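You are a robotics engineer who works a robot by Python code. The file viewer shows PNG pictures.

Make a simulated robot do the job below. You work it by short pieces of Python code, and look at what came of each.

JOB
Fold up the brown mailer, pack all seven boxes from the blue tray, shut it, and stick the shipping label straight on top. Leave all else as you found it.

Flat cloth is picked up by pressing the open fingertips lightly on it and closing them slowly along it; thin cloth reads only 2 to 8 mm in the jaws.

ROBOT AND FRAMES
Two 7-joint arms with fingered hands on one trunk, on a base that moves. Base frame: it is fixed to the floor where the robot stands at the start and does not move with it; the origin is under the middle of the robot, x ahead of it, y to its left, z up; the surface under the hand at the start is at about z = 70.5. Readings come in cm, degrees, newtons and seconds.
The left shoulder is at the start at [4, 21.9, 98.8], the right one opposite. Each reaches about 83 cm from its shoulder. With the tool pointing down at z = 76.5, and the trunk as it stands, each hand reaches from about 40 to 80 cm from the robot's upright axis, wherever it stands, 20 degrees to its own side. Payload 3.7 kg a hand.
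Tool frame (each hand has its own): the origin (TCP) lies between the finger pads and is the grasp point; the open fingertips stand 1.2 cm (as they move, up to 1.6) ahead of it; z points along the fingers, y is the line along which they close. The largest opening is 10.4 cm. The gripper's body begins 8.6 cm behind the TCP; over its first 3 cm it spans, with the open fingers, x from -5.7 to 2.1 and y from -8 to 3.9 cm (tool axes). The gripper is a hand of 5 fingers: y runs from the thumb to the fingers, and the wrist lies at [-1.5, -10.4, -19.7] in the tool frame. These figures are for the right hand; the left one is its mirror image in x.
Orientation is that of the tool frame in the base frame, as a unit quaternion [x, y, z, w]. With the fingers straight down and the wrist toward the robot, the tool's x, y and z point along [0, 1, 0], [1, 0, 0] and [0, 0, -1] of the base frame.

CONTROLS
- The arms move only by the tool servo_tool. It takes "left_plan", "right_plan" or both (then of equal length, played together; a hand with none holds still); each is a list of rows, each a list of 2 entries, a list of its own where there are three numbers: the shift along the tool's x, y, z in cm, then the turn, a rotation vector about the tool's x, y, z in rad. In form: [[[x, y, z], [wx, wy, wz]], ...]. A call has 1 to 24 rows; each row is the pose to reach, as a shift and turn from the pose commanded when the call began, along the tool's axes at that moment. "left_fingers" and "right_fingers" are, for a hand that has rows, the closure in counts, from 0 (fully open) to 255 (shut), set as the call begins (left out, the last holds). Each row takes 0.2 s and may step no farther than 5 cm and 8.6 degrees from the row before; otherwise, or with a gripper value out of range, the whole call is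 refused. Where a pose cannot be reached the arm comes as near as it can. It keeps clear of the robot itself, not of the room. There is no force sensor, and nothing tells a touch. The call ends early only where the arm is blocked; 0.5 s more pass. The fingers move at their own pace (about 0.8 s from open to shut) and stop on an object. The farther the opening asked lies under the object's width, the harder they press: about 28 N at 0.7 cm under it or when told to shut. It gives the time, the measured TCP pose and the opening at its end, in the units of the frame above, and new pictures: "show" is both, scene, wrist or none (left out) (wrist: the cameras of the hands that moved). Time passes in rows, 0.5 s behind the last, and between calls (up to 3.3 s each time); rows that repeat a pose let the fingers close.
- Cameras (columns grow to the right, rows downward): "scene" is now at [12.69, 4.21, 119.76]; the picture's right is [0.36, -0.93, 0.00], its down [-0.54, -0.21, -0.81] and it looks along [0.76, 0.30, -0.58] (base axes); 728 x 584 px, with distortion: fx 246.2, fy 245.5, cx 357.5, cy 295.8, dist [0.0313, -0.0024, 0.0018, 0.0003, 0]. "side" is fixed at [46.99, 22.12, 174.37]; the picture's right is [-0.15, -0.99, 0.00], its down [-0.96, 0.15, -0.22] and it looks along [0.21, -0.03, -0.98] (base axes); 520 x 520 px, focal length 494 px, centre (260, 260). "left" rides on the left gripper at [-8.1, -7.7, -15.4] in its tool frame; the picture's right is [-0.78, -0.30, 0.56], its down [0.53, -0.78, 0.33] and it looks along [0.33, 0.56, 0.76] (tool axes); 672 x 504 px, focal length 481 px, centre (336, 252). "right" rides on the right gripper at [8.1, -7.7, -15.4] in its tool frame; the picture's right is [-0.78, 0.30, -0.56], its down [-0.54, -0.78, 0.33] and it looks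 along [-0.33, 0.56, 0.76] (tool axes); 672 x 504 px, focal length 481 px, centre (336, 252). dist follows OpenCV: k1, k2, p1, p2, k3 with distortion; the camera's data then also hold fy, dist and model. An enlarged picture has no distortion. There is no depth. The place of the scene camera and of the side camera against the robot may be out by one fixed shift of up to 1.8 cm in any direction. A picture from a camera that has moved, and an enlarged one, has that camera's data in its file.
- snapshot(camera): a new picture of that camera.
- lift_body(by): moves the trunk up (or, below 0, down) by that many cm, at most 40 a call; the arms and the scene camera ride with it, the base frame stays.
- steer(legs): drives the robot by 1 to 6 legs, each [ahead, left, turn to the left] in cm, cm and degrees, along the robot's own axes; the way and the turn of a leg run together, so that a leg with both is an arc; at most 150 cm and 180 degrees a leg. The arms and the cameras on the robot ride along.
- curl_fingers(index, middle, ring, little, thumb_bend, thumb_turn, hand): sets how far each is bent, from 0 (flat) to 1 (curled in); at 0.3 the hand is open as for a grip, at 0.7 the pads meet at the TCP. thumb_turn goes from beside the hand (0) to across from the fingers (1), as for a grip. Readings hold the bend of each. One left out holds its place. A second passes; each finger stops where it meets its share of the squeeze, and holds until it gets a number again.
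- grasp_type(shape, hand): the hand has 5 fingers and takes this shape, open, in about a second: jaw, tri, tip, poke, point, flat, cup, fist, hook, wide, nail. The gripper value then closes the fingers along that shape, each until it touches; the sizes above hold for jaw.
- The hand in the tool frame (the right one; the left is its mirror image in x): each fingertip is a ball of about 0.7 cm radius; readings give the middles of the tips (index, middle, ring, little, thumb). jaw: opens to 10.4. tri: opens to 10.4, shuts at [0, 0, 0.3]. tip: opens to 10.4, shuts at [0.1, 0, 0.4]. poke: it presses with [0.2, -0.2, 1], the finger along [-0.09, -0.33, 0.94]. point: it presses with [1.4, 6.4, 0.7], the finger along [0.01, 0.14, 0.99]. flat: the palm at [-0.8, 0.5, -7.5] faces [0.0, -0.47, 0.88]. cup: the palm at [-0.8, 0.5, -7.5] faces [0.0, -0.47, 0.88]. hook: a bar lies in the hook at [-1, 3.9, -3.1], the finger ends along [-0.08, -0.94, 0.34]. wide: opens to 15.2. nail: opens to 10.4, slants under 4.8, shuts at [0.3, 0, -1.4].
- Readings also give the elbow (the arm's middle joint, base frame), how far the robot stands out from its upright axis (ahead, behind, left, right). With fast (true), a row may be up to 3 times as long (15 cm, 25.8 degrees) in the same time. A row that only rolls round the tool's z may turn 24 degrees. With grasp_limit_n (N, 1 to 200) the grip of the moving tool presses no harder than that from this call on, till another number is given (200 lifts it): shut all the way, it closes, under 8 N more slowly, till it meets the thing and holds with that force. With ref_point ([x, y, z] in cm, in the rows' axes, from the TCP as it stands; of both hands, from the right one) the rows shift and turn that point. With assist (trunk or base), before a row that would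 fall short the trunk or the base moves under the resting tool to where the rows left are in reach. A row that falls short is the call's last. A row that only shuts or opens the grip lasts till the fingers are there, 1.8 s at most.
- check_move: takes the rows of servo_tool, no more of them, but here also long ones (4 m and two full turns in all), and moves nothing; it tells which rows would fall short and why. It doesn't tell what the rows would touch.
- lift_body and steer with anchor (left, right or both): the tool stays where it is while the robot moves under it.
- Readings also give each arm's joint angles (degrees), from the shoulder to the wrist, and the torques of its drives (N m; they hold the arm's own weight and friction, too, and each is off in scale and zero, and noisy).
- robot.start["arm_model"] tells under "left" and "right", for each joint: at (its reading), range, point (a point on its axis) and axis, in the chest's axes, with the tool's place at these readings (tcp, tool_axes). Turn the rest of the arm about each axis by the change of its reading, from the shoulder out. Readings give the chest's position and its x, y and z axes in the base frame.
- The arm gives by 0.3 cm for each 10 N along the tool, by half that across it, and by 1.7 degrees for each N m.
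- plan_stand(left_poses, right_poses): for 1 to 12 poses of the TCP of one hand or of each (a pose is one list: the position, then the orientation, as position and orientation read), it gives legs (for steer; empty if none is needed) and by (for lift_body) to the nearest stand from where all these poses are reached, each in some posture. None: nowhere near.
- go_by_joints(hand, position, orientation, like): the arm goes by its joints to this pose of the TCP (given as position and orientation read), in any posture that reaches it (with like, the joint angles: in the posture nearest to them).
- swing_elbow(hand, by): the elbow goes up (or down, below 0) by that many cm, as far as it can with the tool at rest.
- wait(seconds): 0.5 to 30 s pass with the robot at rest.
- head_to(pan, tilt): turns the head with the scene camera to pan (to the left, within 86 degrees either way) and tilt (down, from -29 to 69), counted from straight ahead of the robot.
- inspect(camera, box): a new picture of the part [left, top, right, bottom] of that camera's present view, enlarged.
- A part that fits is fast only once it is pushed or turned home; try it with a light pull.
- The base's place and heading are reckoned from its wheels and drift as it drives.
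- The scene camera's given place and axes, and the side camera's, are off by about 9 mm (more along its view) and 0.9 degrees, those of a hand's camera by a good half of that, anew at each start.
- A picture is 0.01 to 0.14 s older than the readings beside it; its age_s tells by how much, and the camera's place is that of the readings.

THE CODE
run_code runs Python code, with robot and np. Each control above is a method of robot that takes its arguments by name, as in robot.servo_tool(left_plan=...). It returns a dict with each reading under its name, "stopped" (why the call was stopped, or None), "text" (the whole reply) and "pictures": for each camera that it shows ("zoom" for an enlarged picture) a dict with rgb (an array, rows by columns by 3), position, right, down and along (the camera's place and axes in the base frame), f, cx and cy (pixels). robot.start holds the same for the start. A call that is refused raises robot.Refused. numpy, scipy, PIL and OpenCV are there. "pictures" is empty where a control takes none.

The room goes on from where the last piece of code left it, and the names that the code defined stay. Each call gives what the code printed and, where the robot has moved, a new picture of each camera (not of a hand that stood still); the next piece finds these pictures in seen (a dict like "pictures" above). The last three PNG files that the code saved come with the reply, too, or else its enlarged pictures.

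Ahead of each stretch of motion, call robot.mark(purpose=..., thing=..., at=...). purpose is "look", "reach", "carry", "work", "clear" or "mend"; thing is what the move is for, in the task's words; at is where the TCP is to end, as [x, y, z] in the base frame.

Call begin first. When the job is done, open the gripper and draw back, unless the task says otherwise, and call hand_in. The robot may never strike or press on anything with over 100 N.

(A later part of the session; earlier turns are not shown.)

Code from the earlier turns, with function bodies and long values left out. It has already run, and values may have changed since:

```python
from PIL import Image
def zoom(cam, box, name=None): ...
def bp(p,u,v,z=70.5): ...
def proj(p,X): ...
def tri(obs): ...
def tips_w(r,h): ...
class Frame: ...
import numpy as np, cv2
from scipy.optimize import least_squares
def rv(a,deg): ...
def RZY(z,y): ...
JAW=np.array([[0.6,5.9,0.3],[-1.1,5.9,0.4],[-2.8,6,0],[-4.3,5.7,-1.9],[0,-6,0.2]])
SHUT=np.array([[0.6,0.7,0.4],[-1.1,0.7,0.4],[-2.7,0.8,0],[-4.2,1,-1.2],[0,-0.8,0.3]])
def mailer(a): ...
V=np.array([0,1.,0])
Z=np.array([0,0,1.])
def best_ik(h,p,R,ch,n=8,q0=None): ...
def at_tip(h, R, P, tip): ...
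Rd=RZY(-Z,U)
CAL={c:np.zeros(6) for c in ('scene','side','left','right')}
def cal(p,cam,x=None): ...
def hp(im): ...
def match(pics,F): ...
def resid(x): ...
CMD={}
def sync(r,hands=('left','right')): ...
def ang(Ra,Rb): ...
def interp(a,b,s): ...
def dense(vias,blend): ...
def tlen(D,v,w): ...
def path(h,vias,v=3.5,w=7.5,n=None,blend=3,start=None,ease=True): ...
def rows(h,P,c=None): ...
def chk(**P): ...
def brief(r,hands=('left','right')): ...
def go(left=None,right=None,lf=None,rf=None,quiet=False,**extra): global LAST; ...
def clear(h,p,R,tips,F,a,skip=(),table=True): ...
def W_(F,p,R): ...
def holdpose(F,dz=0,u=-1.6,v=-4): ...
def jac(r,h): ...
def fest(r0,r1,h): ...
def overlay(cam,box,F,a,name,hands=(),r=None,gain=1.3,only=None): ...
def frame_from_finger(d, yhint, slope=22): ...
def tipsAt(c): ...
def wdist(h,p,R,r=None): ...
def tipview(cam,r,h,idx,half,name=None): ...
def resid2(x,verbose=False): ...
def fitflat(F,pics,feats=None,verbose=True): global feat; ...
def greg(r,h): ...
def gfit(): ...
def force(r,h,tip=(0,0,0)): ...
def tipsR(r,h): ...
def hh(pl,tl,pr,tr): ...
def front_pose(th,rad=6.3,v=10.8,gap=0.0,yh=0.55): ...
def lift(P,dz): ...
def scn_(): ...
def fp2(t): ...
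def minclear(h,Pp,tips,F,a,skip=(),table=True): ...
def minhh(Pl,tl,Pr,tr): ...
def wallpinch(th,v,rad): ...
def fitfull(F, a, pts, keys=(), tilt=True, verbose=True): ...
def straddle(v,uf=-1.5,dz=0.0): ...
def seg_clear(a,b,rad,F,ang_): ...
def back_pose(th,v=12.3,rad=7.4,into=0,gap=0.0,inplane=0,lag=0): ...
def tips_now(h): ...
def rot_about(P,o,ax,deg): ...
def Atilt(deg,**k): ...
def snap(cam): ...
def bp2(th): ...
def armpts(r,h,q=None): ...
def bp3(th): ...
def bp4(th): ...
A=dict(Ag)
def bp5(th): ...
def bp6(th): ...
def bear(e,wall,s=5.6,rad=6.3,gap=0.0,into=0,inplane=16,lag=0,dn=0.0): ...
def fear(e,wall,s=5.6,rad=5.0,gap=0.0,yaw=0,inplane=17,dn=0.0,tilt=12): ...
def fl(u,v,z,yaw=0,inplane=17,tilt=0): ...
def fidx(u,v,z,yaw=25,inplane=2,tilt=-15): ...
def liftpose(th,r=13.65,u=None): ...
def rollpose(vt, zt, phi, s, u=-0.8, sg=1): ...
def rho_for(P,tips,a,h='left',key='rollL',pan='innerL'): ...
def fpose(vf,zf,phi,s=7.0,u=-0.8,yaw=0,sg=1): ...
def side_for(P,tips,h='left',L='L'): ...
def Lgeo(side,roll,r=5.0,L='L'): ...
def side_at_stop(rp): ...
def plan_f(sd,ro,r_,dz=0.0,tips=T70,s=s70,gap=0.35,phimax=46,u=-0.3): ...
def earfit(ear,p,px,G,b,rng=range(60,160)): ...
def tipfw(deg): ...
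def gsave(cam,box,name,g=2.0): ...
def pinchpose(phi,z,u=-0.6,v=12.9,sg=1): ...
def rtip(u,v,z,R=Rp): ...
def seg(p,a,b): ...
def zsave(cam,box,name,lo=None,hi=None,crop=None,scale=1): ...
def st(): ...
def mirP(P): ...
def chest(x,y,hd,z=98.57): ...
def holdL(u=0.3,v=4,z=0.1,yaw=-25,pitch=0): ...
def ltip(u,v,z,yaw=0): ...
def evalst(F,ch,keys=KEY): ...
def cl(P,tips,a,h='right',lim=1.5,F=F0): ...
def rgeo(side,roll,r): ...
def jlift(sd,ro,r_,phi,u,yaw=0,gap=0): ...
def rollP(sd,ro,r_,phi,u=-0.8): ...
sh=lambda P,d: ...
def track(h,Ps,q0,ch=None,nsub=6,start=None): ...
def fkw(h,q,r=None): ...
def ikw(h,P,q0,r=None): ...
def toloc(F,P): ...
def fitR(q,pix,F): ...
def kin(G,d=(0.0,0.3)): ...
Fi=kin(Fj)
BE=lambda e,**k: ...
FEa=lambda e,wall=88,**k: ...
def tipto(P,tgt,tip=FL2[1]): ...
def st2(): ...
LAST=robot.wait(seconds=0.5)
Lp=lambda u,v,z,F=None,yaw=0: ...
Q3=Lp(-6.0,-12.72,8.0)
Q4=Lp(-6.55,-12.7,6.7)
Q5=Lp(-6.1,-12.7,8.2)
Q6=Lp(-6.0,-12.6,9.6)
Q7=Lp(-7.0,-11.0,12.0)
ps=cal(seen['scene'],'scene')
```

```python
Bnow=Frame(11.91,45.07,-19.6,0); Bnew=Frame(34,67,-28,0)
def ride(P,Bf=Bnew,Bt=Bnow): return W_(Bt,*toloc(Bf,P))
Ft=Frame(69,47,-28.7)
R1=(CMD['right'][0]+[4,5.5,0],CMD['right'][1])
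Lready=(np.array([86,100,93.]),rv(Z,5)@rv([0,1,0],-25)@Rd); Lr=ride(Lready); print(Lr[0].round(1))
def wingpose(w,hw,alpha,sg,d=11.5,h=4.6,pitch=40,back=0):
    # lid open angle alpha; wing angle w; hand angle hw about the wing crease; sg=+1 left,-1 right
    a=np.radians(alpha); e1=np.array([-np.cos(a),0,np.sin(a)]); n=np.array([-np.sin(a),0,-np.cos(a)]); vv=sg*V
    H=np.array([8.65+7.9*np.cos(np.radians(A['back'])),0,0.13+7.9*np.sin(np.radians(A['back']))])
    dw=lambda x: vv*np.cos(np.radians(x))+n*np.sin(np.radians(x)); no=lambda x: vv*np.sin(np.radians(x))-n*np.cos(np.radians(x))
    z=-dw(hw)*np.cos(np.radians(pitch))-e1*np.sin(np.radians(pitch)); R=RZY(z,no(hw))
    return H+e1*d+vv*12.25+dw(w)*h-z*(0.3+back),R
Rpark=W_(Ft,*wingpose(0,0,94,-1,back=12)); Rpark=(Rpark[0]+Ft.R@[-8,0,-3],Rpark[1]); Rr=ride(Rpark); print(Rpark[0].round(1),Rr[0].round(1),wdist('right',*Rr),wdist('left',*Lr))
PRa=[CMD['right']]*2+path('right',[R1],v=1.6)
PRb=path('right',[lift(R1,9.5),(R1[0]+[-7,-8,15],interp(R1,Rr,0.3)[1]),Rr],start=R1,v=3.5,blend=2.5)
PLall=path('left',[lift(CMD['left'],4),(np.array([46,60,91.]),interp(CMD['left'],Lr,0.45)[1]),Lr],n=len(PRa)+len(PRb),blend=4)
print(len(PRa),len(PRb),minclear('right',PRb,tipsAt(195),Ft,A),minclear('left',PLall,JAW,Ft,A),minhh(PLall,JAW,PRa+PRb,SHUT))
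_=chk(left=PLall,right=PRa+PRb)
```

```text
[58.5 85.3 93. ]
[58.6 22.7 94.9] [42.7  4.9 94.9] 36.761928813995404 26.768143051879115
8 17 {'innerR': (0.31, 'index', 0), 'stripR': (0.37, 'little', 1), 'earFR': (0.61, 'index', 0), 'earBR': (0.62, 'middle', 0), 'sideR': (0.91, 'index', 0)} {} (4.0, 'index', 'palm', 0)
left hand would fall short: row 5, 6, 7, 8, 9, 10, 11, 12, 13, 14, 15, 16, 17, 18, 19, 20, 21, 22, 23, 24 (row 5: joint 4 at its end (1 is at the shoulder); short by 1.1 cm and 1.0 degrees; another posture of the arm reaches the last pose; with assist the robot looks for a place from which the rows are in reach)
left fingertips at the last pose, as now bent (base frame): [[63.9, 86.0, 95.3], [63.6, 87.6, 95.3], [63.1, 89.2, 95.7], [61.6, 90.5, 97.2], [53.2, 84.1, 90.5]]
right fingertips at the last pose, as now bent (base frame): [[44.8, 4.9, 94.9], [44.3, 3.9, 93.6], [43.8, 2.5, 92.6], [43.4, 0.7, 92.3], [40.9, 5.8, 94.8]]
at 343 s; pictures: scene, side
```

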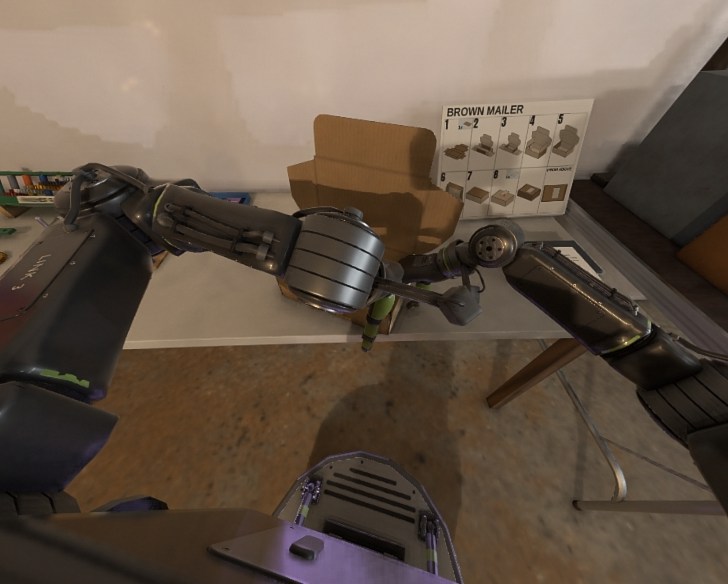

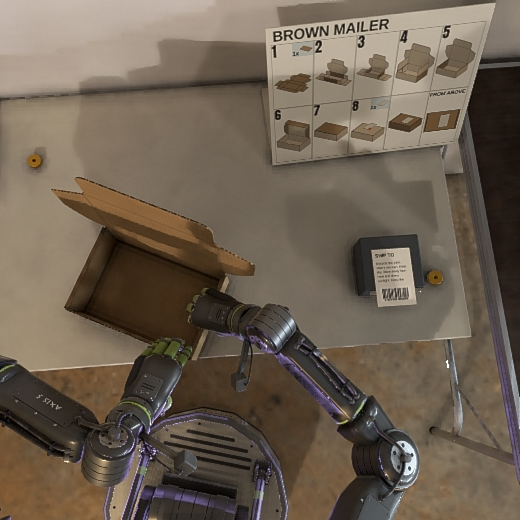

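```python
Lready=(np.array([88,100,92.]),rv(Z,5)@rv([0,1,0],-18)@Rd); Lr=ride(Lready)
Rpark=W_(Ft,*wingpose(0,0,94,-1,back=8)); Rpark=(Rpark[0]+Ft.R@[-6,0,-5],Rpark[1]); Rr=ride(Rpark)
PRb=path('right',[lift(R1,9.5),(R1[0]+[-6,-7,14],interp(R1,Rr,0.3)[1]),Rr],start=R1,v=3.7,blend=2.5)
PLall=path('left',[(np.array([52,42,88.]),interp(CMD['left'],Lr,0.1)[1]),(np.array([63,62,91.]),interp(CMD['left'],Lr,0.55)[1]),Lr],n=len(PRa)+len(PRb),blend=4)
print([round(wdist('left',*P)) for P in PLall])
Fs=[Frame(*(np.array([Fi.o[0],Fi.o[1],Fi.th])*(1-s)+np.array([69,47,Fi.th])*s)) for s in (0,1)]
print(len(PRa),len(PRb),minclear('right',PRb,tipsAt(195),Ft,A),[minclear('left',PLall,JAW,F,A) for F in Fs],minhh(PLall,JAW,PRa+PRb,SHUT))
res=chk(left=PLall,right=PRa+PRb)
if 'every row' in res['text']:
    robot.mark(purpose='carry',thing='mailer: slide it fully onto the table',at=list(np.round(R1[0],1)))
    r=go(left=PLall[:len(PRa)],right=PRa,rf=245,grasp_limit_n=12,quiet=True)
    robot.mark(purpose='clear',thing='mailer',at=list(np.round(Rr[0],1)))
    r=go(left=[CMD['left']]+PLall[len(PRa):],right=[CMD['right']]+PRb,rf=195,grasp_limit_n=200)
```

```text
[27, 27, 27, 26, 26, 26, 26, 26, 26, 26, 26, 27, 27, 28, 28, 27, 27, 27, 27, 27, 28, 28, 29, 30, 30]
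8 17 {'innerR': (0.31, 'index', 0), 'stripR': (0.43, 'little', 1), 'earFR': (0.61, 'index', 0), 'earBR': (0.62, 'middle', 0), 'sideR': (0.91, 'index', 0)} [{}, {}] (3.7, 'index', 'palm', 0)
every row is in reach
left fingertips at the last pose, as now bent (base frame): [[66.1, 86.3, 93.7], [65.7, 88.0, 93.6], [65.4, 89.5, 94.0], [64.0, 90.9, 95.7], [54.9, 84.3, 90.2]]
right fingertips at the last pose, as now bent (base frame): [[47.5, 7.1, 90.4], [47.1, 6.1, 89.1], [46.6, 4.8, 88.0], [46.1, 2.9, 87.8], [43.7, 8.0, 90.2]]
TEXT: ["left joints allow a turn about the tool's z of: [240.0, -120.0]", "right joints allow a turn about the tool's z of: [130.0, -70.0]"]
TEXT: ["left joints allow a turn about the tool's z of: [130.0, -60.0]", "right joints allow a turn about the tool's z of: [160.0, -140.0]"]
left p [60.28 85.67 92.19] err [-0.23  0.07  0.19] rot [ 0.2 -0.2 -0.1] w 9.84 
   q [94.8, 119.7, -71.4, 128.7, 65.1, -68.3, 44.6] tau [-0.1, -2.1, 7.55, -0.91, -0.58, 0.8, 0.03] 
   tips [[-0.57, 5.89, 0.29], [1.03, 5.89, 0.44], [2.68, 5.94, 0.05], [4.3, 5.59, -1.89], [-0.03, -5.91, 0.16]] [0.3, 0.3, 0.3, 0.31, 0.34, 0.97]
right p [45.58  7.03 90.28] err [ 0.07 -0.08 -0.02] rot [-0.  -0.1  0.4] w 2.38 
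   q [43.6, 81.3, -30.9, 115.4, 107.6, -50.6, 46.0] tau [6.75, 6.36, 7.38, -1.88, 0.17, 0.93, 0.0] 
   tips [[0.64, 1.94, 0.39], [-1.06, 1.92, 0.47], [-2.92, 1.98, 0.03], [-4.17, 2.17, -1.19], [0.02, -1.98, 0.27]] [0.61, 0.61, 0.6, 0.61, 0.61, 1.0]
t 350.8 stopped None chest [11.96, 44.92, 98.19]
at 351 s; pictures: scene, right, left, side
```

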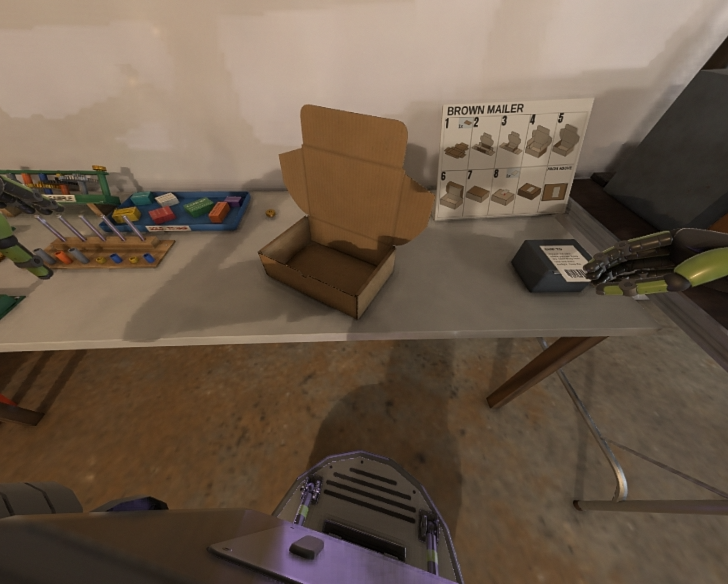

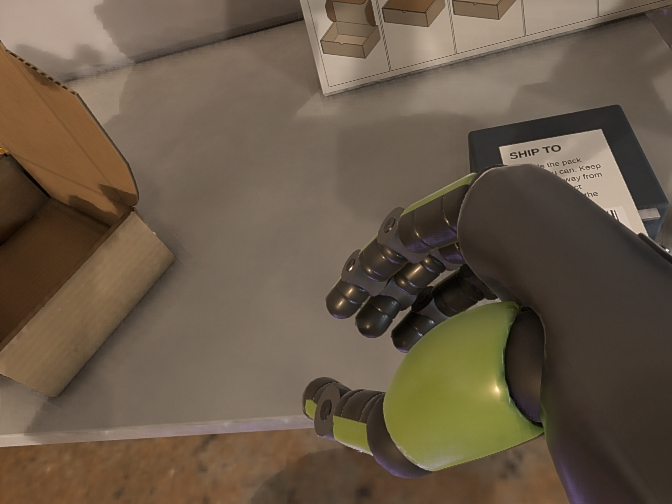

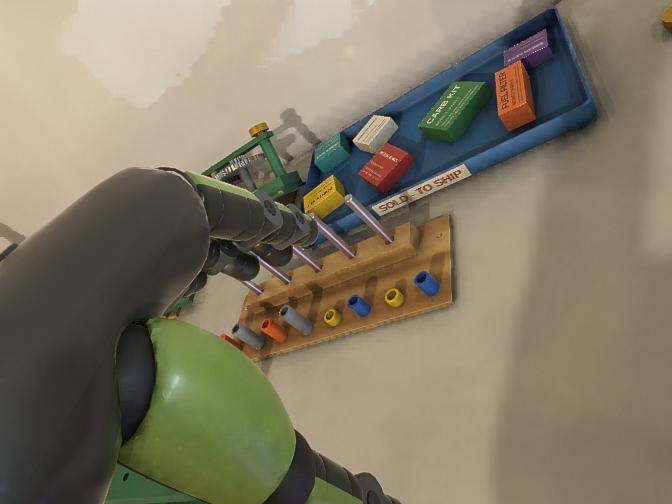

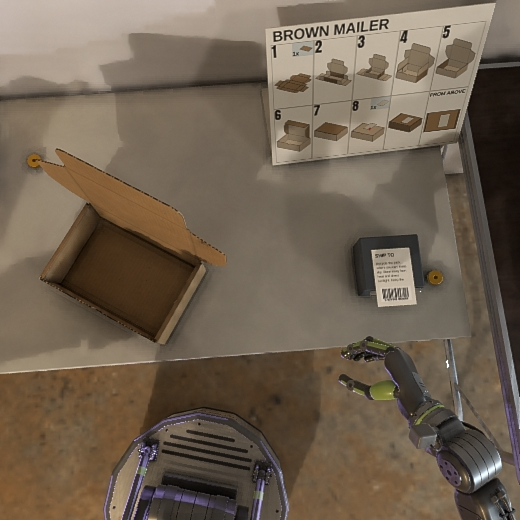

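```python
qm=zsave('side',[25,140,240,355],'t1.png',0,200)
tl1=zsave('left',[290,95,458,221],'t2.png',0,200)
tl2=zsave('left',[405,5,605,155],'t3.png',0,200)
ts1=cal(zoom('scene',[100,160,190,235]),'scene'); ts2=cal(zoom('scene',[170,165,260,240]),'scene')
ds1=cal(zoom('side',[340,220,450,330]),'side'); dc1=cal(zoom('scene',[500,220,620,316]),'scene'); dr1=cal(zoom('right',[448,90,672,258]),'right')
msc=cal(zoom('scene',[230,90,470,330]),'scene')
```

```text
at 351 s; pictures: t1.png, t2.png, t3.png
```

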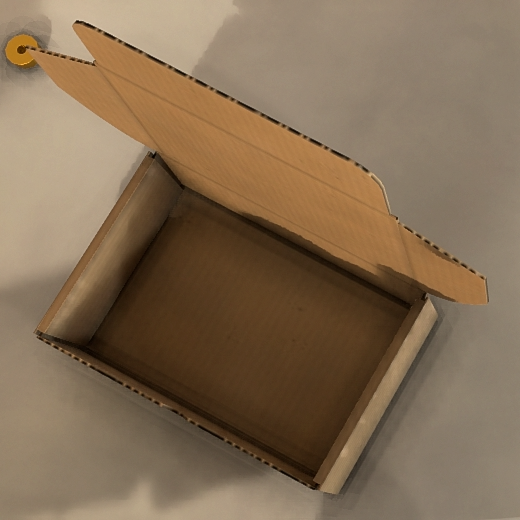

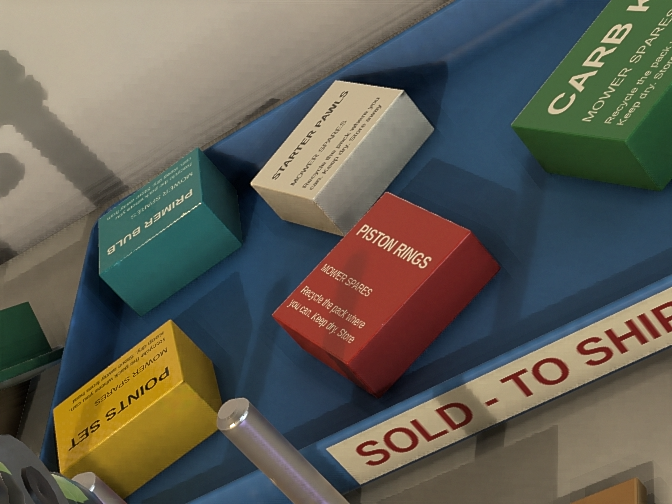

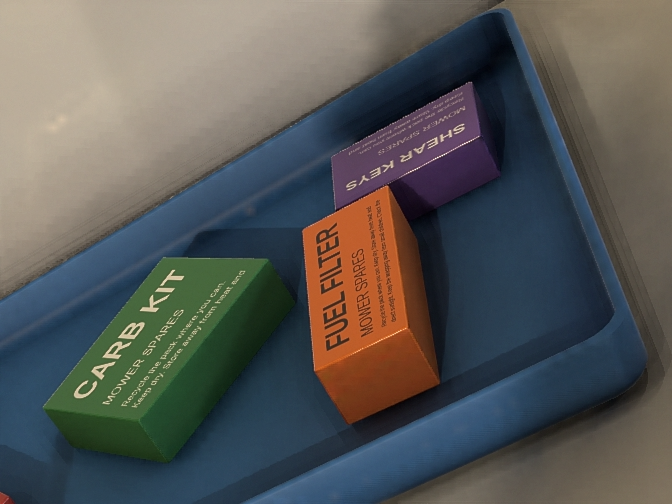

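```python
pts=[(qm,'sideL',(-8.75,21.25),(38,332)),(qm,'sideL',(8.75,21.25),(151,152)),(qm,'sideR',(-8.75,-13.35),(335,494)),(qm,'sideR',(8.75,-13.35),(439,316)),
     (qm,'wingL',(30.5,19.2),(26,48)),(qm,'wingR',(30.5,-19.2),(486,279)),(qm,'front',(-16.4,-13.05),(318,488))]
Fj,b=fitfull(Frame(68,47,-40),A,pts,('back','front','wingL','wingR'),tilt=False)
for k in ('back','front','wingL','wingR'): A[k]=float(b[k])
Fi=kin(Fj)
overlay('side',[25,140,240,355],Fj,A,'t1.png')
for q,n in ((ts1,'t2.png'),(ts2,'t3.png')): Image.fromarray(np.clip(q['rgb']*1.4,0,255).astype(np.uint8)).save(n)
```

```text
{'x': 70.16, 'y': 45.35, 'th': -37.14, 'back': 87.26, 'front': 88.34, 'wingL': 2.57, 'wingR': -2.54} res [0.04 0.15 0.2  0.18 0.07 0.05 0.22]
at 351 s; pictures: t1.png, t2.png, t3.png
```

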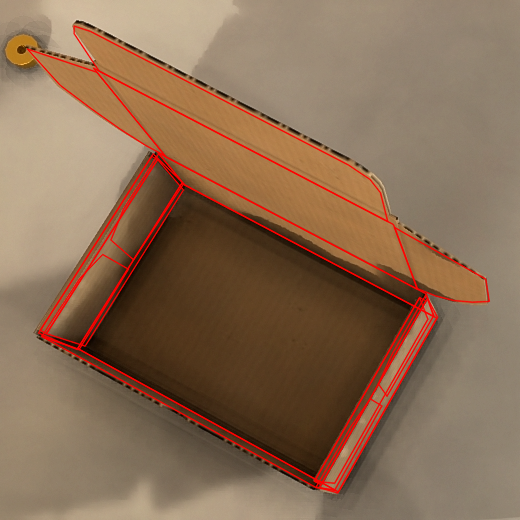

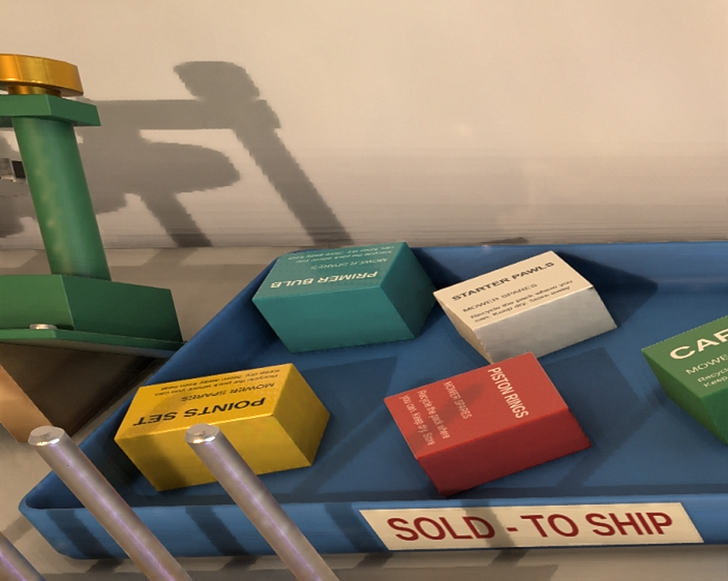

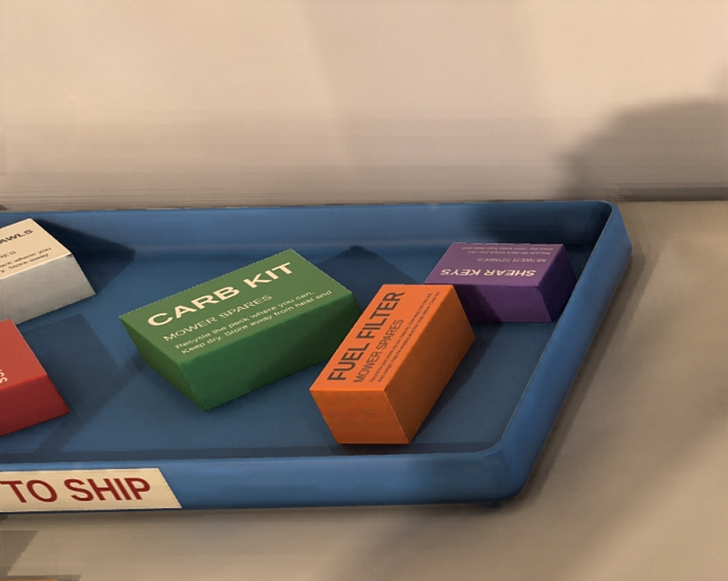

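```python
CN={'FL':(1,1),'FR':(1,-1),'NR':(-1,-1),'NL':(-1,1)}
OBS={
'teal':[(ts1,0,dict(NL=(252,298),NR=(380,285),FR=(405,241),FL=(281,253)),dict(NL=(285,351),NR=(411,340),FR=(434,295))),(tl1,1,dict(NL=(99,274),NR=(207,209),FR=(200,149),FL=(99,213)),dict(NL=(140,316),NR=(243,246),FR=(240,185)))],
'white':[(ts1,0,dict(FL=(433,292),FR=(552,251),NR=(594,286),NL=(473,330)),dict(NR=(618,326))),(tl1,1,dict(FL=(251,183),FR=(339,81),NR=(403,90),NL=(314,200)),dict(NR=(435,128),NL=(343,235),FL=(283,220)))],
'red':[(ts1,0,dict(FL=(384,399),FR=(533,351),NR=(568,407),NL=(417,459)),dict(NL=(441,495),NR=(591,446))),(tl1,1,dict(FL=(273,318),FR=(386,191),NR=(470,229),NL=(351,364)),dict(NL=(377,396),NR=(499,266)))],
'yellow':[(ts1,0,dict(FL=(140,387),FR=(293,363),NR=(274,414),NL=(114,438)),dict(NL=(158,491),NR=(311,465),FR=(331,415))),(tl1,1,dict(FL=(54,408),FR=(172,320),NR=(178,384),NL=(58,474)),dict(FR=(213,362)))],
'green':[(ts2,0,dict(FL=(120,316),FR=(291,249),NR=(353,294),NL=(178,366)),dict(NL=(207,409))),(tl2,1,dict(FL=(43,407),FR=(163,257),NR=(267,259),NL=(141,419)),dict(NL=(168,462),NR=(296,300),FL=(75,448)))],
'orange':[(ts2,0,dict(FL=(382,284),FR=(453,285),NR=(385,391),NL=(309,390)),dict(NL=(336,442),NR=(409,443),FR=(476,337))),(tl2,1,dict(FL=(302,229),FR=(388,185),NR=(407,327),NL=(314,372)),dict(NL=(349,424),NR=(440,381)))],
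'purple':[(ts2,0,dict(FL=(451,243),FR=(562,244),NR=(538,286),NL=(423,283)),dict(NR=(552,322),FR=(575,278))),(tl2,1,dict(FL=(331,156),FR=(471,82),NR=(477,138),NL=(335,209)),dict(NR=(500,176)))]}
def bcorner(b,c,top,z0): 
    s=CN[c]; return np.array([b[0],b[1],z0])+rv(Z,b[2])@np.array([s[0]*b[3]/2,s[1]*b[4]/2,b[5] if top else 0])
def fitboxes(OBS,B0,ncam=2,z0=70.8,prior=(0.5,0.7),fixdim=False,zsig=0.1):
    ks=list(OBS); x0=np.r_[np.concatenate([B0[k] for k in ks]),z0,np.zeros(6*ncam)]
    def f(x):
        r=[]; cs=x[6*len(ks)+1:].reshape(-1,6); z=x[6*len(ks)]
        for i,k in enumerate(ks):
            b=x[6*i:6*i+6]
            for q,ci,T,Bo in OBS[k]:
                qq=cal(q,None,cs[ci])
                for top,D in((1,T),(0,Bo)):
                    for c,px in D.items(): r+=list((proj(qq,bcorner(b,c,top,z))[0]-px)/1.5)
            if fixdim: r+=list((b[3:]-np.array(B0[k])[3:])/0.03)
        return np.r_[r,(z-z0)/zsig,(cs[:,:3]/prior[0]).ravel(),(cs[:,3:]/prior[1]).ravel()]
    s=least_squares(f,x0,loss='soft_l1'); x=s.x
    print('z0',x[6*len(ks)].round(2),'cams',x[6*len(ks)+1:].reshape(-1,6).round(2).tolist(),'rms',np.sqrt(np.mean(s.fun**2)).round(2),'max',np.abs(s.fun).max().round(1))
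    out={k:x[6*i:6*i+6] for i,k in enumerate(ks)}
    for k in ks: print(k,out[k].round(2))
    return out,x[6*len(ks)+1:].reshape(-1,6)
B0={'teal':[110,106,0,4,5,3],'white':[108,98,-30,4,5,3],'red':[99,96,-30,5,5,2],'yellow':[100,106,-10,4,5,3],'green':[103,86,-40,5,8,3],'orange':[100,79,0,7,3,3],'purple':[106,76,0,3,5,2]}
BX,cs=fitboxes(OBS,B0)
for n,q,c,px,z in [('rim RF',ts2,0,(612,202),73),('rim RN',ts2,0,(503,455),73),('rim LN',ts1,0,(20,505),73),('rim LF',ts1,0,(275,248),73)]: print(n,bp(cal(q,None,cs[c]),*px,z).round(1))
print('rim RF tri',tri([(cal(ts2,None,cs[0]),612,202),(cal(tl2,None,cs[1]),505,8)])); print('rim RN tri',tri([(cal(ts2,None,cs[0]),503,455),(cal(tl2,None,cs[1]),620,325)]))
print('peg top',tri([(cal(ts1,None,cs[0]),202,432),(cal(tl1,None,cs[1]),233,411)]))
print('wall',bp(cal(ts2,None,cs[0]),700,200,70.5).round(1),bp(cal(ts1,None,cs[0]),170,248,70.5).round(1))
```

```text
z0 70.82 cams [[0.24, 0.35, -0.07, 0.41, -0.21, 0.28], [0.03, -0.01, 0.78, 0.45, -0.9, -0.27]] rms 13.97 max 62.2
teal [113.06 108.45   6.69   4.09   5.11   2.5 ]
white [111.33 100.2  -19.28  -2.28   6.32   2.04]
red [102.13  98.4   34.43   5.76   5.72   1.72]
yellow [102.37 108.75  13.01   4.12   5.6    2.4 ]
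green [105.    87.66 -18.12  -3.78   8.28   2.42]
orange [101.63  80.59  -5.68   8.34   3.04   2.44]
purple [108.67  77.89  -7.24   3.61   5.04   1.75]
rim RF [113.   73.3  73. ]
rim RN [92.4 73.8 73. ]
rim LN [ 95.6 112.5  73. ]
rim LF [116.1 112.3  73. ]
rim RF tri (array([112.7 ,  73.23,  73.06]), array([0.09, 0.09]))
rim RN tri (array([93.85, 74.47, 72.13]), array([0., 0.]))
peg top (array([86.04, 96.08, 80.88]), array([0.02, 0.02]))
wall [118.   70.8  70.5] [122.1 121.4  70.5]
at 351 s; pictures: none, as the robot has not moved
```

```python
B0={'teal':[110,106,7,4,5,3],'white':[108,98,35,4,5,3],'red':[99,96,30,5,5,2],'yellow':[100,106,12,4,5,3],'green':[103,86,40,5,8,3],'orange':[100,79,-5,7,3,3],'purple':[106,76,-5,3,5,2]}
BX,cs=fitboxes(OBS,B0)
print('rim RF tri',tri([(cal(ts2,None,cs[0]),612,202),(cal(tl2,None,cs[1]),505,8)])); print('rim RN tri',tri([(cal(ts2,None,cs[0]),503,455),(cal(tl2,None,cs[1]),620,325)]))
print('peg top',tri([(cal(ts1,None,cs[0]),202,432),(cal(tl1,None,cs[1]),233,411)]))
print('wall',bp(cal(ts2,None,cs[0]),700,200,70.5).round(1),bp(cal(ts1,None,cs[0]),170,248,70.5).round(1))
for n,q,c,px,z in [('rim RF',ts2,0,(612,202),72.8),('rim RN',ts2,0,(503,455),72.8),('rim LN',ts1,0,(20,505),72.8),('rim LF',ts1,0,(275,248),72.8),('bottom RN',ts2,0,(515,500),70.5)]: print(n,bp(cal(q,None,cs[c]),*px,z).round(1))
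```

```text
z0 70.8 cams [[0.07, -0.1, -0.05, -0.48, 0.11, 0.0], [0.06, 0.16, 0.12, -0.23, 0.18, 0.11]] rms 0.97 max 4.3
teal [109.77 106.18   6.16   3.88   4.94   2.42]
white [108.37  98.4   40.95   4.34   4.97   1.87]
red [99.61 96.75 34.31  5.41  5.56  1.67]
yellow [ 99.73 106.71  12.42   3.9    5.44   2.33]
green [102.88  86.47  42.4    5.36   7.42   2.1 ]
orange [99.28 79.51 -6.35  7.94  2.97  2.4 ]
purple [106.01  76.82  -7.42   3.45   4.91   1.69]
rim RF tri (array([109.83,  72.27,  72.99]), array([0.09, 0.09]))
rim RN tri (array([91.77, 73.58, 72.21]), array([0., 0.]))
peg top (array([84.74, 95.07, 80.49]), array([0., 0.]))
wall [114.8  69.9  70.5] [118.  118.4  70.5]
rim RF [110.4  72.4  72.8]
rim RN [90.8 73.2 72.8]
rim LN [ 93.5 110.7  72.8]
rim LF [112.8 110.   72.8]
bottom RN [91.2 73.6 70.5]
at 351 s; pictures: none, as the robot has not moved
```

```python
def leg_to(x,y,hd,r=None):
    r=r or LAST; x0,y0,h0=r['robot x, y, heading']; t=hd-h0
    d=rv(Z,-h0-t/2)@np.array([x-x0,y-y0,0]); k=1 if abs(t)<1e-3 else np.radians(t/2)/np.sin(np.radians(t/2))
    return [float(d[0]*k),float(d[1]*k),float(t)]
lg=leg_to(33.5,71,-35); print(lg)
robot.mark(purpose='reach',thing='boxes in the blue tray: stand between tray and mailer',at=[91,97,92])
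r=robot.steer(legs=[lg]); LAST=r; sync(r); brief(r); print(r['text'][-330:])
```

```text
[7.3098603620458285, 33.052376968905484, -15.399999999999999]
left p [91.28 97.48 92.09] err [0. 0. 0.] rot [0. 0. 0.] w 9.84 
   q [94.8, 119.6, -71.4, 128.7, 65.0, -68.3, 44.7] tau [0.12, -0.9, 7.47, -0.91, -0.56, 0.83, 0.04] 
   tips [[-0.57, 5.89, 0.29], [1.03, 5.89, 0.44], [2.68, 5.94, 0.05], [4.3, 5.59, -1.89], [-0.03, -5.91, 0.16]] [0.3, 0.3, 0.3, 0.31, 0.34, 0.97]
right p [56.25 25.43 90.25] err [0. 0. 0.] rot [0. 0. 0.] w 2.38 
   q [43.6, 81.3, -30.9, 115.4, 107.5, -50.6, 46.0] tau [6.44, 6.07, 7.47, -1.61, 0.12, 1.0, 0.01] 
   tips [[0.64, 1.94, 0.39], [-1.06, 1.92, 0.47], [-2.92, 1.98, 0.03], [-4.17, 2.17, -1.19], [0.02, -1.98, 0.27]] [0.61, 0.61, 0.6, 0.61, 0.61, 1.0]
t 353.4 stopped None chest [33.93, 70.85, 98.21]
.12, 1.0, 0.01]
right_elbow: [10.92, 22.23, 95.09]
trunk travel left (down, up): [-21.9, 25.2]
robot x, y, heading: [33.79, 71.13, -35.1]
stands out: [50.1, 43.1, 61.9, 60.0]
chest position: [33.93, 70.85, 98.21]
chest axes: [[0.8181, -0.575, 0.0008], [0.575, 0.8181, -0.0007], [-0.0003, 0.0011, 1.0]]
head pan, tilt: [14.1, 50.1]
at 353 s; pictures: scene, right, left, side
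```

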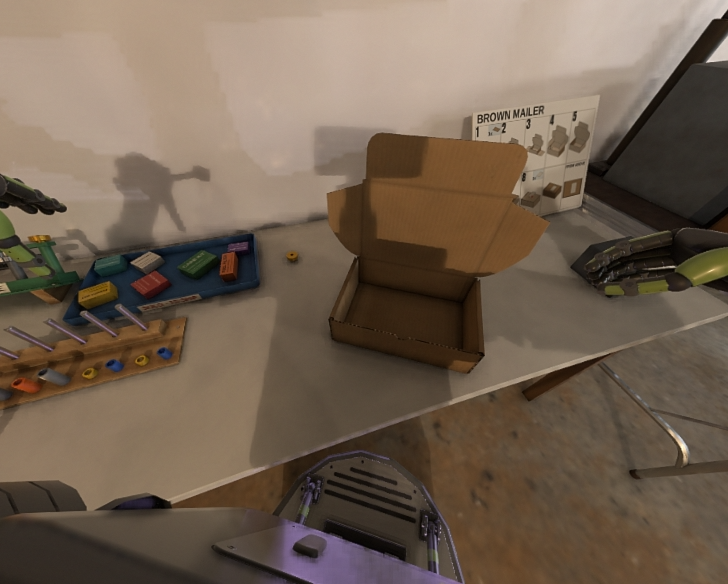

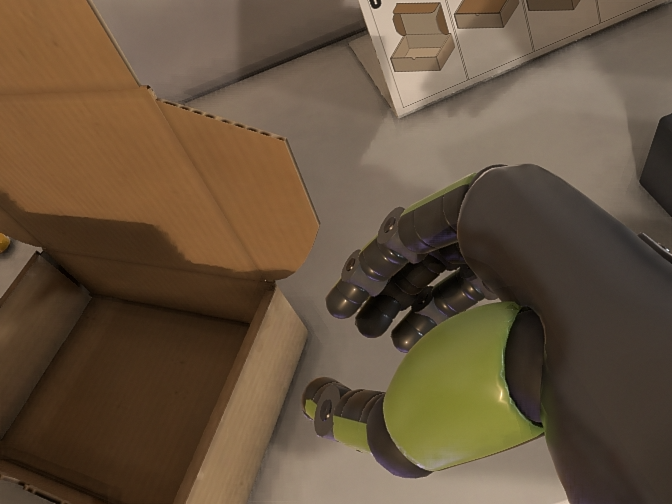

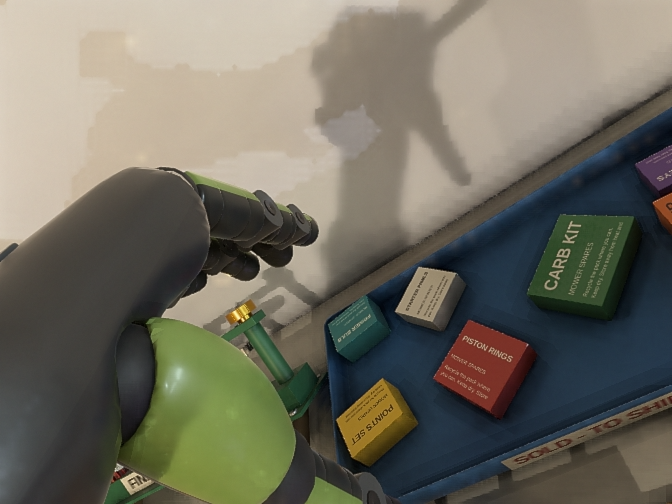

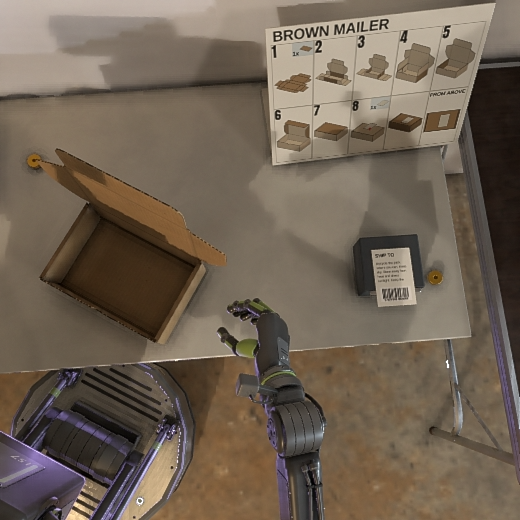

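```python
tl3=zsave('left',[310,255,550,480],'t1.png',0,190)
tl4=zsave('left',[504,130,672,330],'t2.png',0,170)
tl5=zsave('left',[300,270,412,385],'t3.png',0,170)
print(tl3['rgb'].shape,tl3['f'],tl4['f'],tl5['f'])
```

```text
(504, 672, 3) 1076.8 1211.5 2106.9
at 353 s; pictures: t1.png, t2.png, t3.png
```

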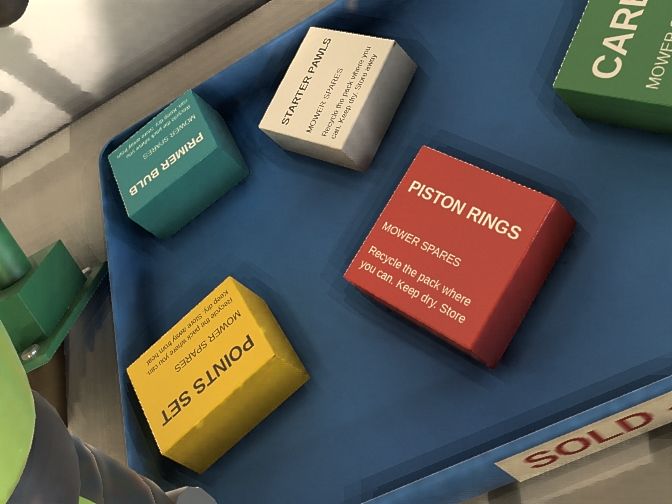

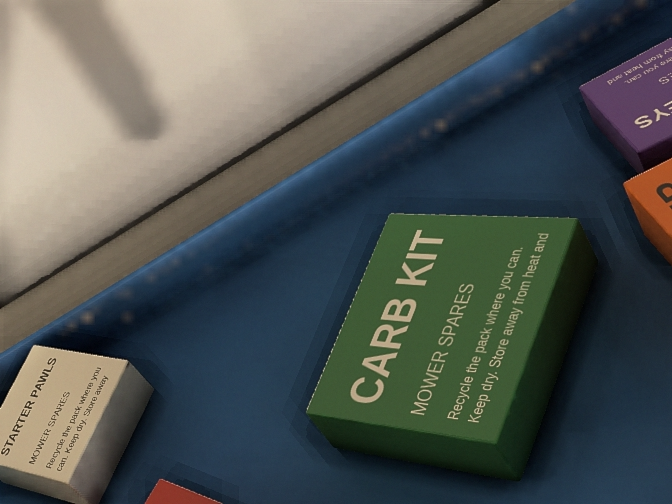

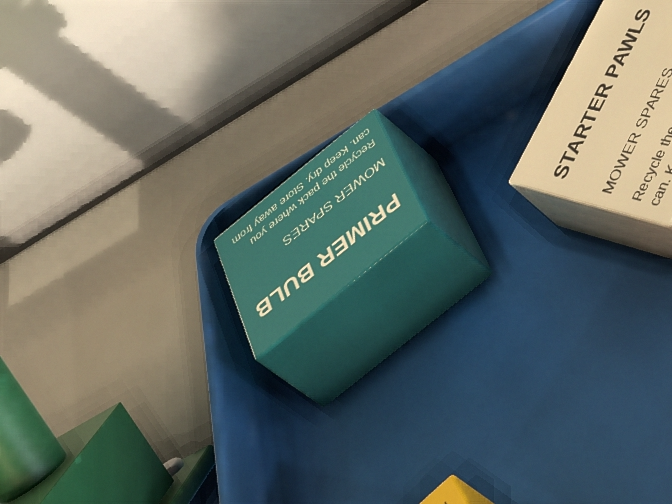

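```python
ts3=zsave('scene',[60,235,182,333],'t4.png',0,190)
ts4=zsave('scene',[160,220,282,318],'t5.png',0,190)
ms2=zsave('scene',[315,240,495,385],'t6.png',0,170)
```

```text
at 353 s; pictures: t4.png, t5.png, t6.png
```

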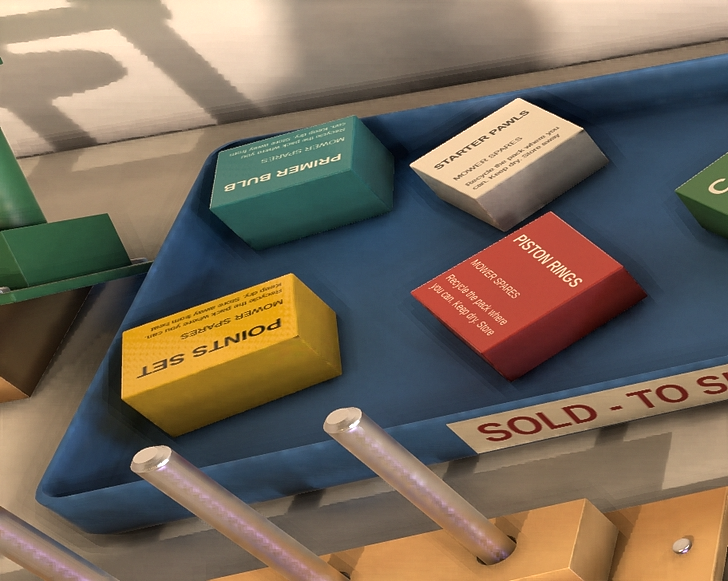

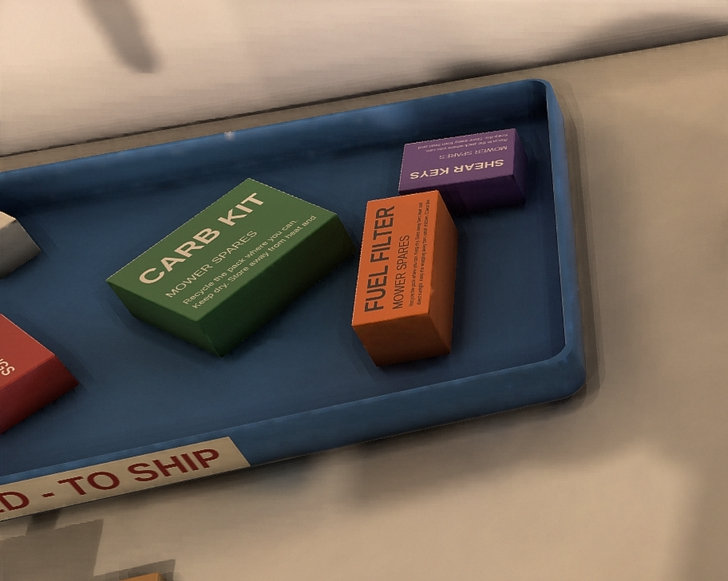

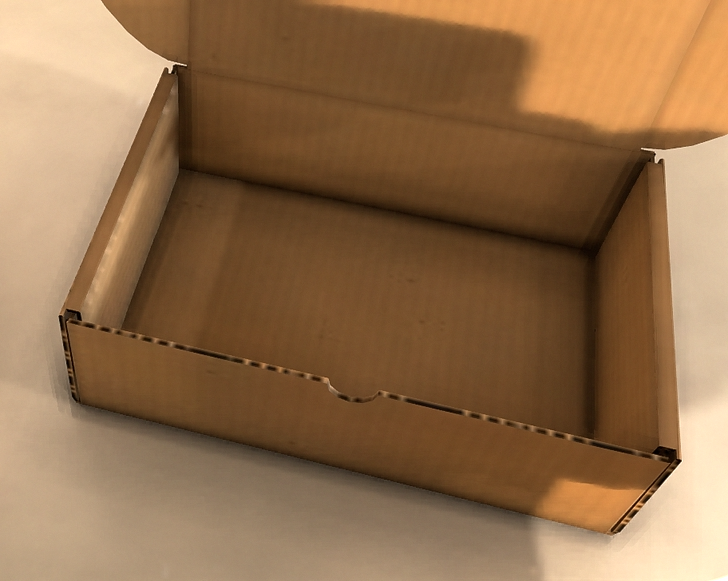

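```python
qf=zsave('left',[200,190,368,316],'t1.png',0,160)
tw=tips_w(LAST,'left'); print(proj(qf,tw[:4]).round(0)); print(CAL)
```

```text
[[428. 117.]
 [333. 198.]
 [210. 258.]
 [ -4. 303.]]
{'scene': array([-0.21,  0.31,  0.57,  0.24,  0.25,  0.1 ]), 'side': array([ 0.68,  0.22, -0.64,  0.21,  0.23,  0.27]), 'left': array([ 0.11,  0.11, -0.08, -0.17,  0.15,  0.02]), 'right': array([-0.09, -0.02, -0.61,  0.24, -0.19,  0.08])}
at 353 s; pictures: t1.png
```

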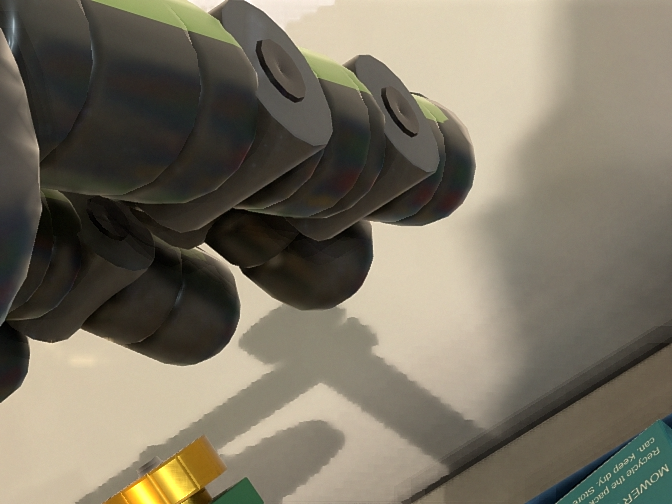

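```python
OBS2={
'teal':[(ts3,0,dict(NL=(210,208),NR=(356,167),FR=(354,115),FL=(219,151)),dict(NL=(256,250),NR=(393,208),FR=(393,156))),(tl3,1,dict(FL=(109,155),FR=(191,89),NR=(216,142),NL=(127,214)),dict(NL=(161,239),NR=(250,171)))],
'white':[(ts3,0,dict(FL=(410,165),FR=(520,97),NR=(583,128),NL=(478,199)),dict(NL=(503,231),NR=(609,161),FL=(440,197))),(tl3,1,dict(FL=(259,127),FR=(310,27),NR=(395,40),NL=(343,148)),dict(NL=(362,173),NR=(417,66),FL=(281,151)))],
'red':[(ts3,0,dict(FL=(411,293),FR=(550,211),NR=(622,266),NL=(483,353)),dict(NL=(509,380),NR=(647,294))),(tl3,1,dict(FL=(344,278),FR=(424,146),NR=(555,200),NL=(473,352)),dict(NL=(493,367),NR=(577,226)))],
'yellow':[(ts3,0,dict(FL=(122,333),FR=(293,273),NR=(299,335),NL=(121,398)),dict(NL=(174,437),NR=(342,373),FR=(336,314))),(tl3,1,dict(FL=(127,368),FR=(230,276),NR=(272,354),NL=(163,453)),dict(NL=(199,473),NR=(310,376)))],
'green':[(ts4,0,dict(FL=(106,280),FR=(249,178),NR=(335,212),NL=(197,321)),dict(NL=(220,356),FL=(135,315),NR=(354,245))),(tl4,1,dict(FL=(306,411),FR=(387,213),NR=(578,218),NL=(497,444)),dict(NL=(519,482),NR=(600,260),FL=(338,450)))],
'orange':[(ts4,0,dict(FL=(368,201),FR=(439,190),NR=(430,312),NL=(351,323)),dict(NL=(377,366),NR=(450,352),FR=(457,230))),(tl4,1,dict(FL=(623,182)),{})],
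'purple':[(ts4,0,dict(FL=(404,143),FR=(515,128),NR=(513,174),NL=(398,191)),dict(NR=(525,203))),(tl4,1,dict(FL=(579,87)),{})]}
TIPOBS=[(qf,tw[0].copy(),(412,164)),(qf,tw[1].copy(),(312,249)),(qf,tw[2].copy(),(180,305))]
def fitall(tipsig=10,pri=(0.35,0.4,0.5,0.7)):
    ks=list(OBS2); n=6*len(ks); x0=np.r_[np.concatenate([BX[k] for k in ks]),70.8,np.zeros(12),0,0,0]
    def f(x):
        r=[]; z=x[n]; cs=x[n+1:n+13].reshape(2,6); dr=x[n+13:]; Rd_=rv(Z,dr[2]); c0=np.array([33.8,71.1,0])
        for i,k in enumerate(ks):
            b=x[6*i:6*i+6]
            for O,old in ((OBS2,0),(OBS,1)):
                for q,ci,T,Bo in O[k]:
                    qq=cal(q,None,cs[ci])
                    for top,D in((1,T),(0,Bo)):
                        for c,px in D.items():
                            P=bcorner(b,c,top,z)
                            if old: P=Rd_@(P-c0)+c0+[dr[0],dr[1],0]
                            r+=list((proj(qq,P)[0]-px)/(3 if old else 1.5))
        for q,P,px in TIPOBS: r+=list((proj(cal(q,None,cs[1]),P)[0]-px)/tipsig)
        return np.r_[r,(z-70.8)/0.1,cs[0,:3]/pri[0],cs[0,3:]/pri[1],cs[1,:3]/pri[2],cs[1,3:]/pri[3],dr/[0.7,0.7,0.5]]
    s=least_squares(f,x0,loss='soft_l1'); x=s.x
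    print('z0',x[n].round(2),'cams',x[n+1:n+13].reshape(2,6).round(2).tolist(),'drift',x[n+13:].round(2),'rms',np.sqrt(np.mean(s.fun**2)).round(2),'tipres',(s.fun[-22:-16]*tipsig).round(0))
    out={k:x[6*i:6*i+6] for i,k in enumerate(ks)}
    for k in ks: print(k,out[k].round(2))
    return out,x[n+1:n+13].reshape(2,6)
BXa,csa=fitall(1000); BX2,cs2=fitall(10)
```

```text
z0 70.8 cams [[0.01, 0.01, -0.07, -0.27, -0.03, 0.07], [0.06, -0.08, 0.12, -0.33, -0.26, 0.01]] drift [-0.18 -0.24  0.07] rms 0.73 tipres [ 19. -52.  24. -56.  32. -51.]
teal [110.9  107.17   7.69   3.87   5.     2.42]
white [109.38  99.27  41.23   4.45   5.01   1.88]
red [100.39  97.51  34.38   5.52   5.58   1.72]
yellow [100.65 107.65  13.3    3.91   5.5    2.35]
green [103.75  87.16  42.49   5.42   7.5    2.15]
orange [100.11  80.1   -6.15   8.05   3.     2.42]
purple [106.9   77.4   -7.21   3.54   5.01   1.69]
z0 70.8 cams [[0.12, -0.24, 0.02, -0.26, 0.21, 0.35], [0.24, -0.58, 0.28, -0.1, -0.07, 0.2]] drift [ 0.06 -0.26  0.07] rms 0.73 tipres [-5.  0.  0. -5.  8.  0.]
teal [111.49 106.63   7.33   3.88   5.01   2.43]
white [109.92  98.73  40.87   4.46   5.02   1.88]
red [100.9   97.01  34.02   5.53   5.59   1.73]
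yellow [101.23 107.18  12.94   3.92   5.51   2.35]
green [104.21  86.63  42.13   5.43   7.52   2.15]
orange [100.51  79.57  -6.51   8.07   3.01   2.42]
purple [107.3   76.82  -7.56   3.54   5.02   1.69]
at 353 s; pictures: none, as the robot has not moved
```

```python
CAL0={k:v.copy() for k,v in CAL.items()}
CAL['left']=CAL0['left']+cs2[1]; CAL['scene']=CAL0['scene']+cs2[0]; BX=BX2
c0=lambda q: cal(q,None,cs2[0]); c1=lambda q: cal(q,None,cs2[1])
m2=c0(ms2)
pts=[(m2,'front',(-8.65,13.05),(77,401)),(m2,'front',(-8.65,-13.05),(612,531)),(m2,'front',(-16.4,13.05),(69,321)),(m2,'front',(-16.4,-13.05),(671,459)),
     (m2,'base',(8.52,12.59),(180,169)),(m2,'base',(8.52,-12.59),(595,253)),(m2,'sideL',(8.75,21.25),(167,69)),(m2,'sideR',(8.75,-21.25),(661,161))]
G,b=fitfull(Fi,A,pts,('front',),tilt=True); G,b=fitfull(Fi,A,pts,('front',),tilt=False); print('side-camera frame',Fj.o,Fj.th)
for n,o in [('rim LF',[(c0(ts3),212,152),(c1(tl3),103,152)]),('peg',[(c0(ts3),343,417),(c0(ts1),202,432)]),('rim RF',[(c0(ts4),545,80),(c0(ts2),612,202),(c1(tl2),505,8)]),('label corner',[(c0(ts3),447,424),(c1(tl3),496,462)])]: print(n,tri(o))
for n,q,px in [('far rim',c1(tl5),(480,45)),('far rim',c1(tl5),(270,178)),('left rim',c1(tl5),(203,330)),('left rim',c1(tl5),(215,450)),('far rim',c0(ts4),(300,120)),('right rim',c0(ts4),(553,220)),('near rim',c0(ts4),(400,403)),('near rim',c0(ts3),(200,465)),('left rim',c0(ts3),(100,385))]: print(n,[bp(q,*px,z).round(2).tolist()[:2] for z in (72.5,73.0)])
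print('wall',bp(c1(tl5),200,130,70.5).round(1),bp(c1(tl4),300,120,70.5).round(1))
for k,b in BX.items(): print(k,[bcorner(b,c,1,70.8)[:2].round(1).tolist() for c in CN])
```

```text
{'x': 69.6, 'y': 45.59, 'th': -36.87, 'z': 0.45, 'roll': 0.1, 'pitch': 0.49, 'front': 87.71} res [0.26 0.2  0.05 0.04 0.14 0.08 0.05 0.1 ]
{'x': 69.84, 'y': 45.36, 'th': -36.94, 'front': 87.9} res [0.44 0.35 0.13 0.16 0.11 0.07 0.1  0.09]
side-camera frame [70.16 45.35 70.5 ] -37.13849882492351
rim LF (array([113.84, 109.94,  72.86]), array([0.08, 0.08]))
peg (array([86.71, 95.95, 80.07]), array([0.06, 0.06]))
rim RF (array([111.24,  72.13,  73.  ]), array([0.11, 0.09, 0.12]))
label corner (array([93.55, 98.42, 72.62]), array([0.07, 0.07]))
far rim [[114.29, 101.79], [113.73, 101.59]]
far rim [[114.56, 108.01], [114.0, 107.71]]
left rim [[111.5, 110.61], [111.0, 110.28]]
left rim [[108.18, 110.8], [107.72, 110.46]]
far rim [[113.08, 83.58], [112.29, 83.38]]
right rim [[101.25, 73.18], [100.6, 73.1]]
near rim [[92.21, 80.17], [91.66, 80.01]]
near rim [[94.8, 106.58], [94.23, 106.12]]
left rim [[100.58, 111.04], [99.94, 110.53]]
wall [120.  111.   70.5] [117.8  85.6  70.5]
teal [[113.1, 109.4], [113.7, 104.4], [109.9, 103.9], [109.2, 108.9]]
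white [[110.0, 102.1], [113.2, 98.3], [109.9, 95.4], [106.6, 99.2]]
red [[101.6, 100.9], [104.8, 96.2], [100.2, 93.1], [97.0, 97.8]]
yellow [[102.5, 110.3], [103.8, 104.9], [99.9, 104.1], [98.7, 109.4]]
green [[103.7, 91.2], [108.7, 85.7], [104.7, 82.0], [99.7, 87.6]]
orange [[104.7, 80.6], [104.4, 77.6], [96.3, 78.5], [96.7, 81.5]]
purple [[109.4, 79.1], [108.7, 74.1], [105.2, 74.6], [105.9, 79.5]]
at 353 s; pictures: none, as the robot has not moved
```

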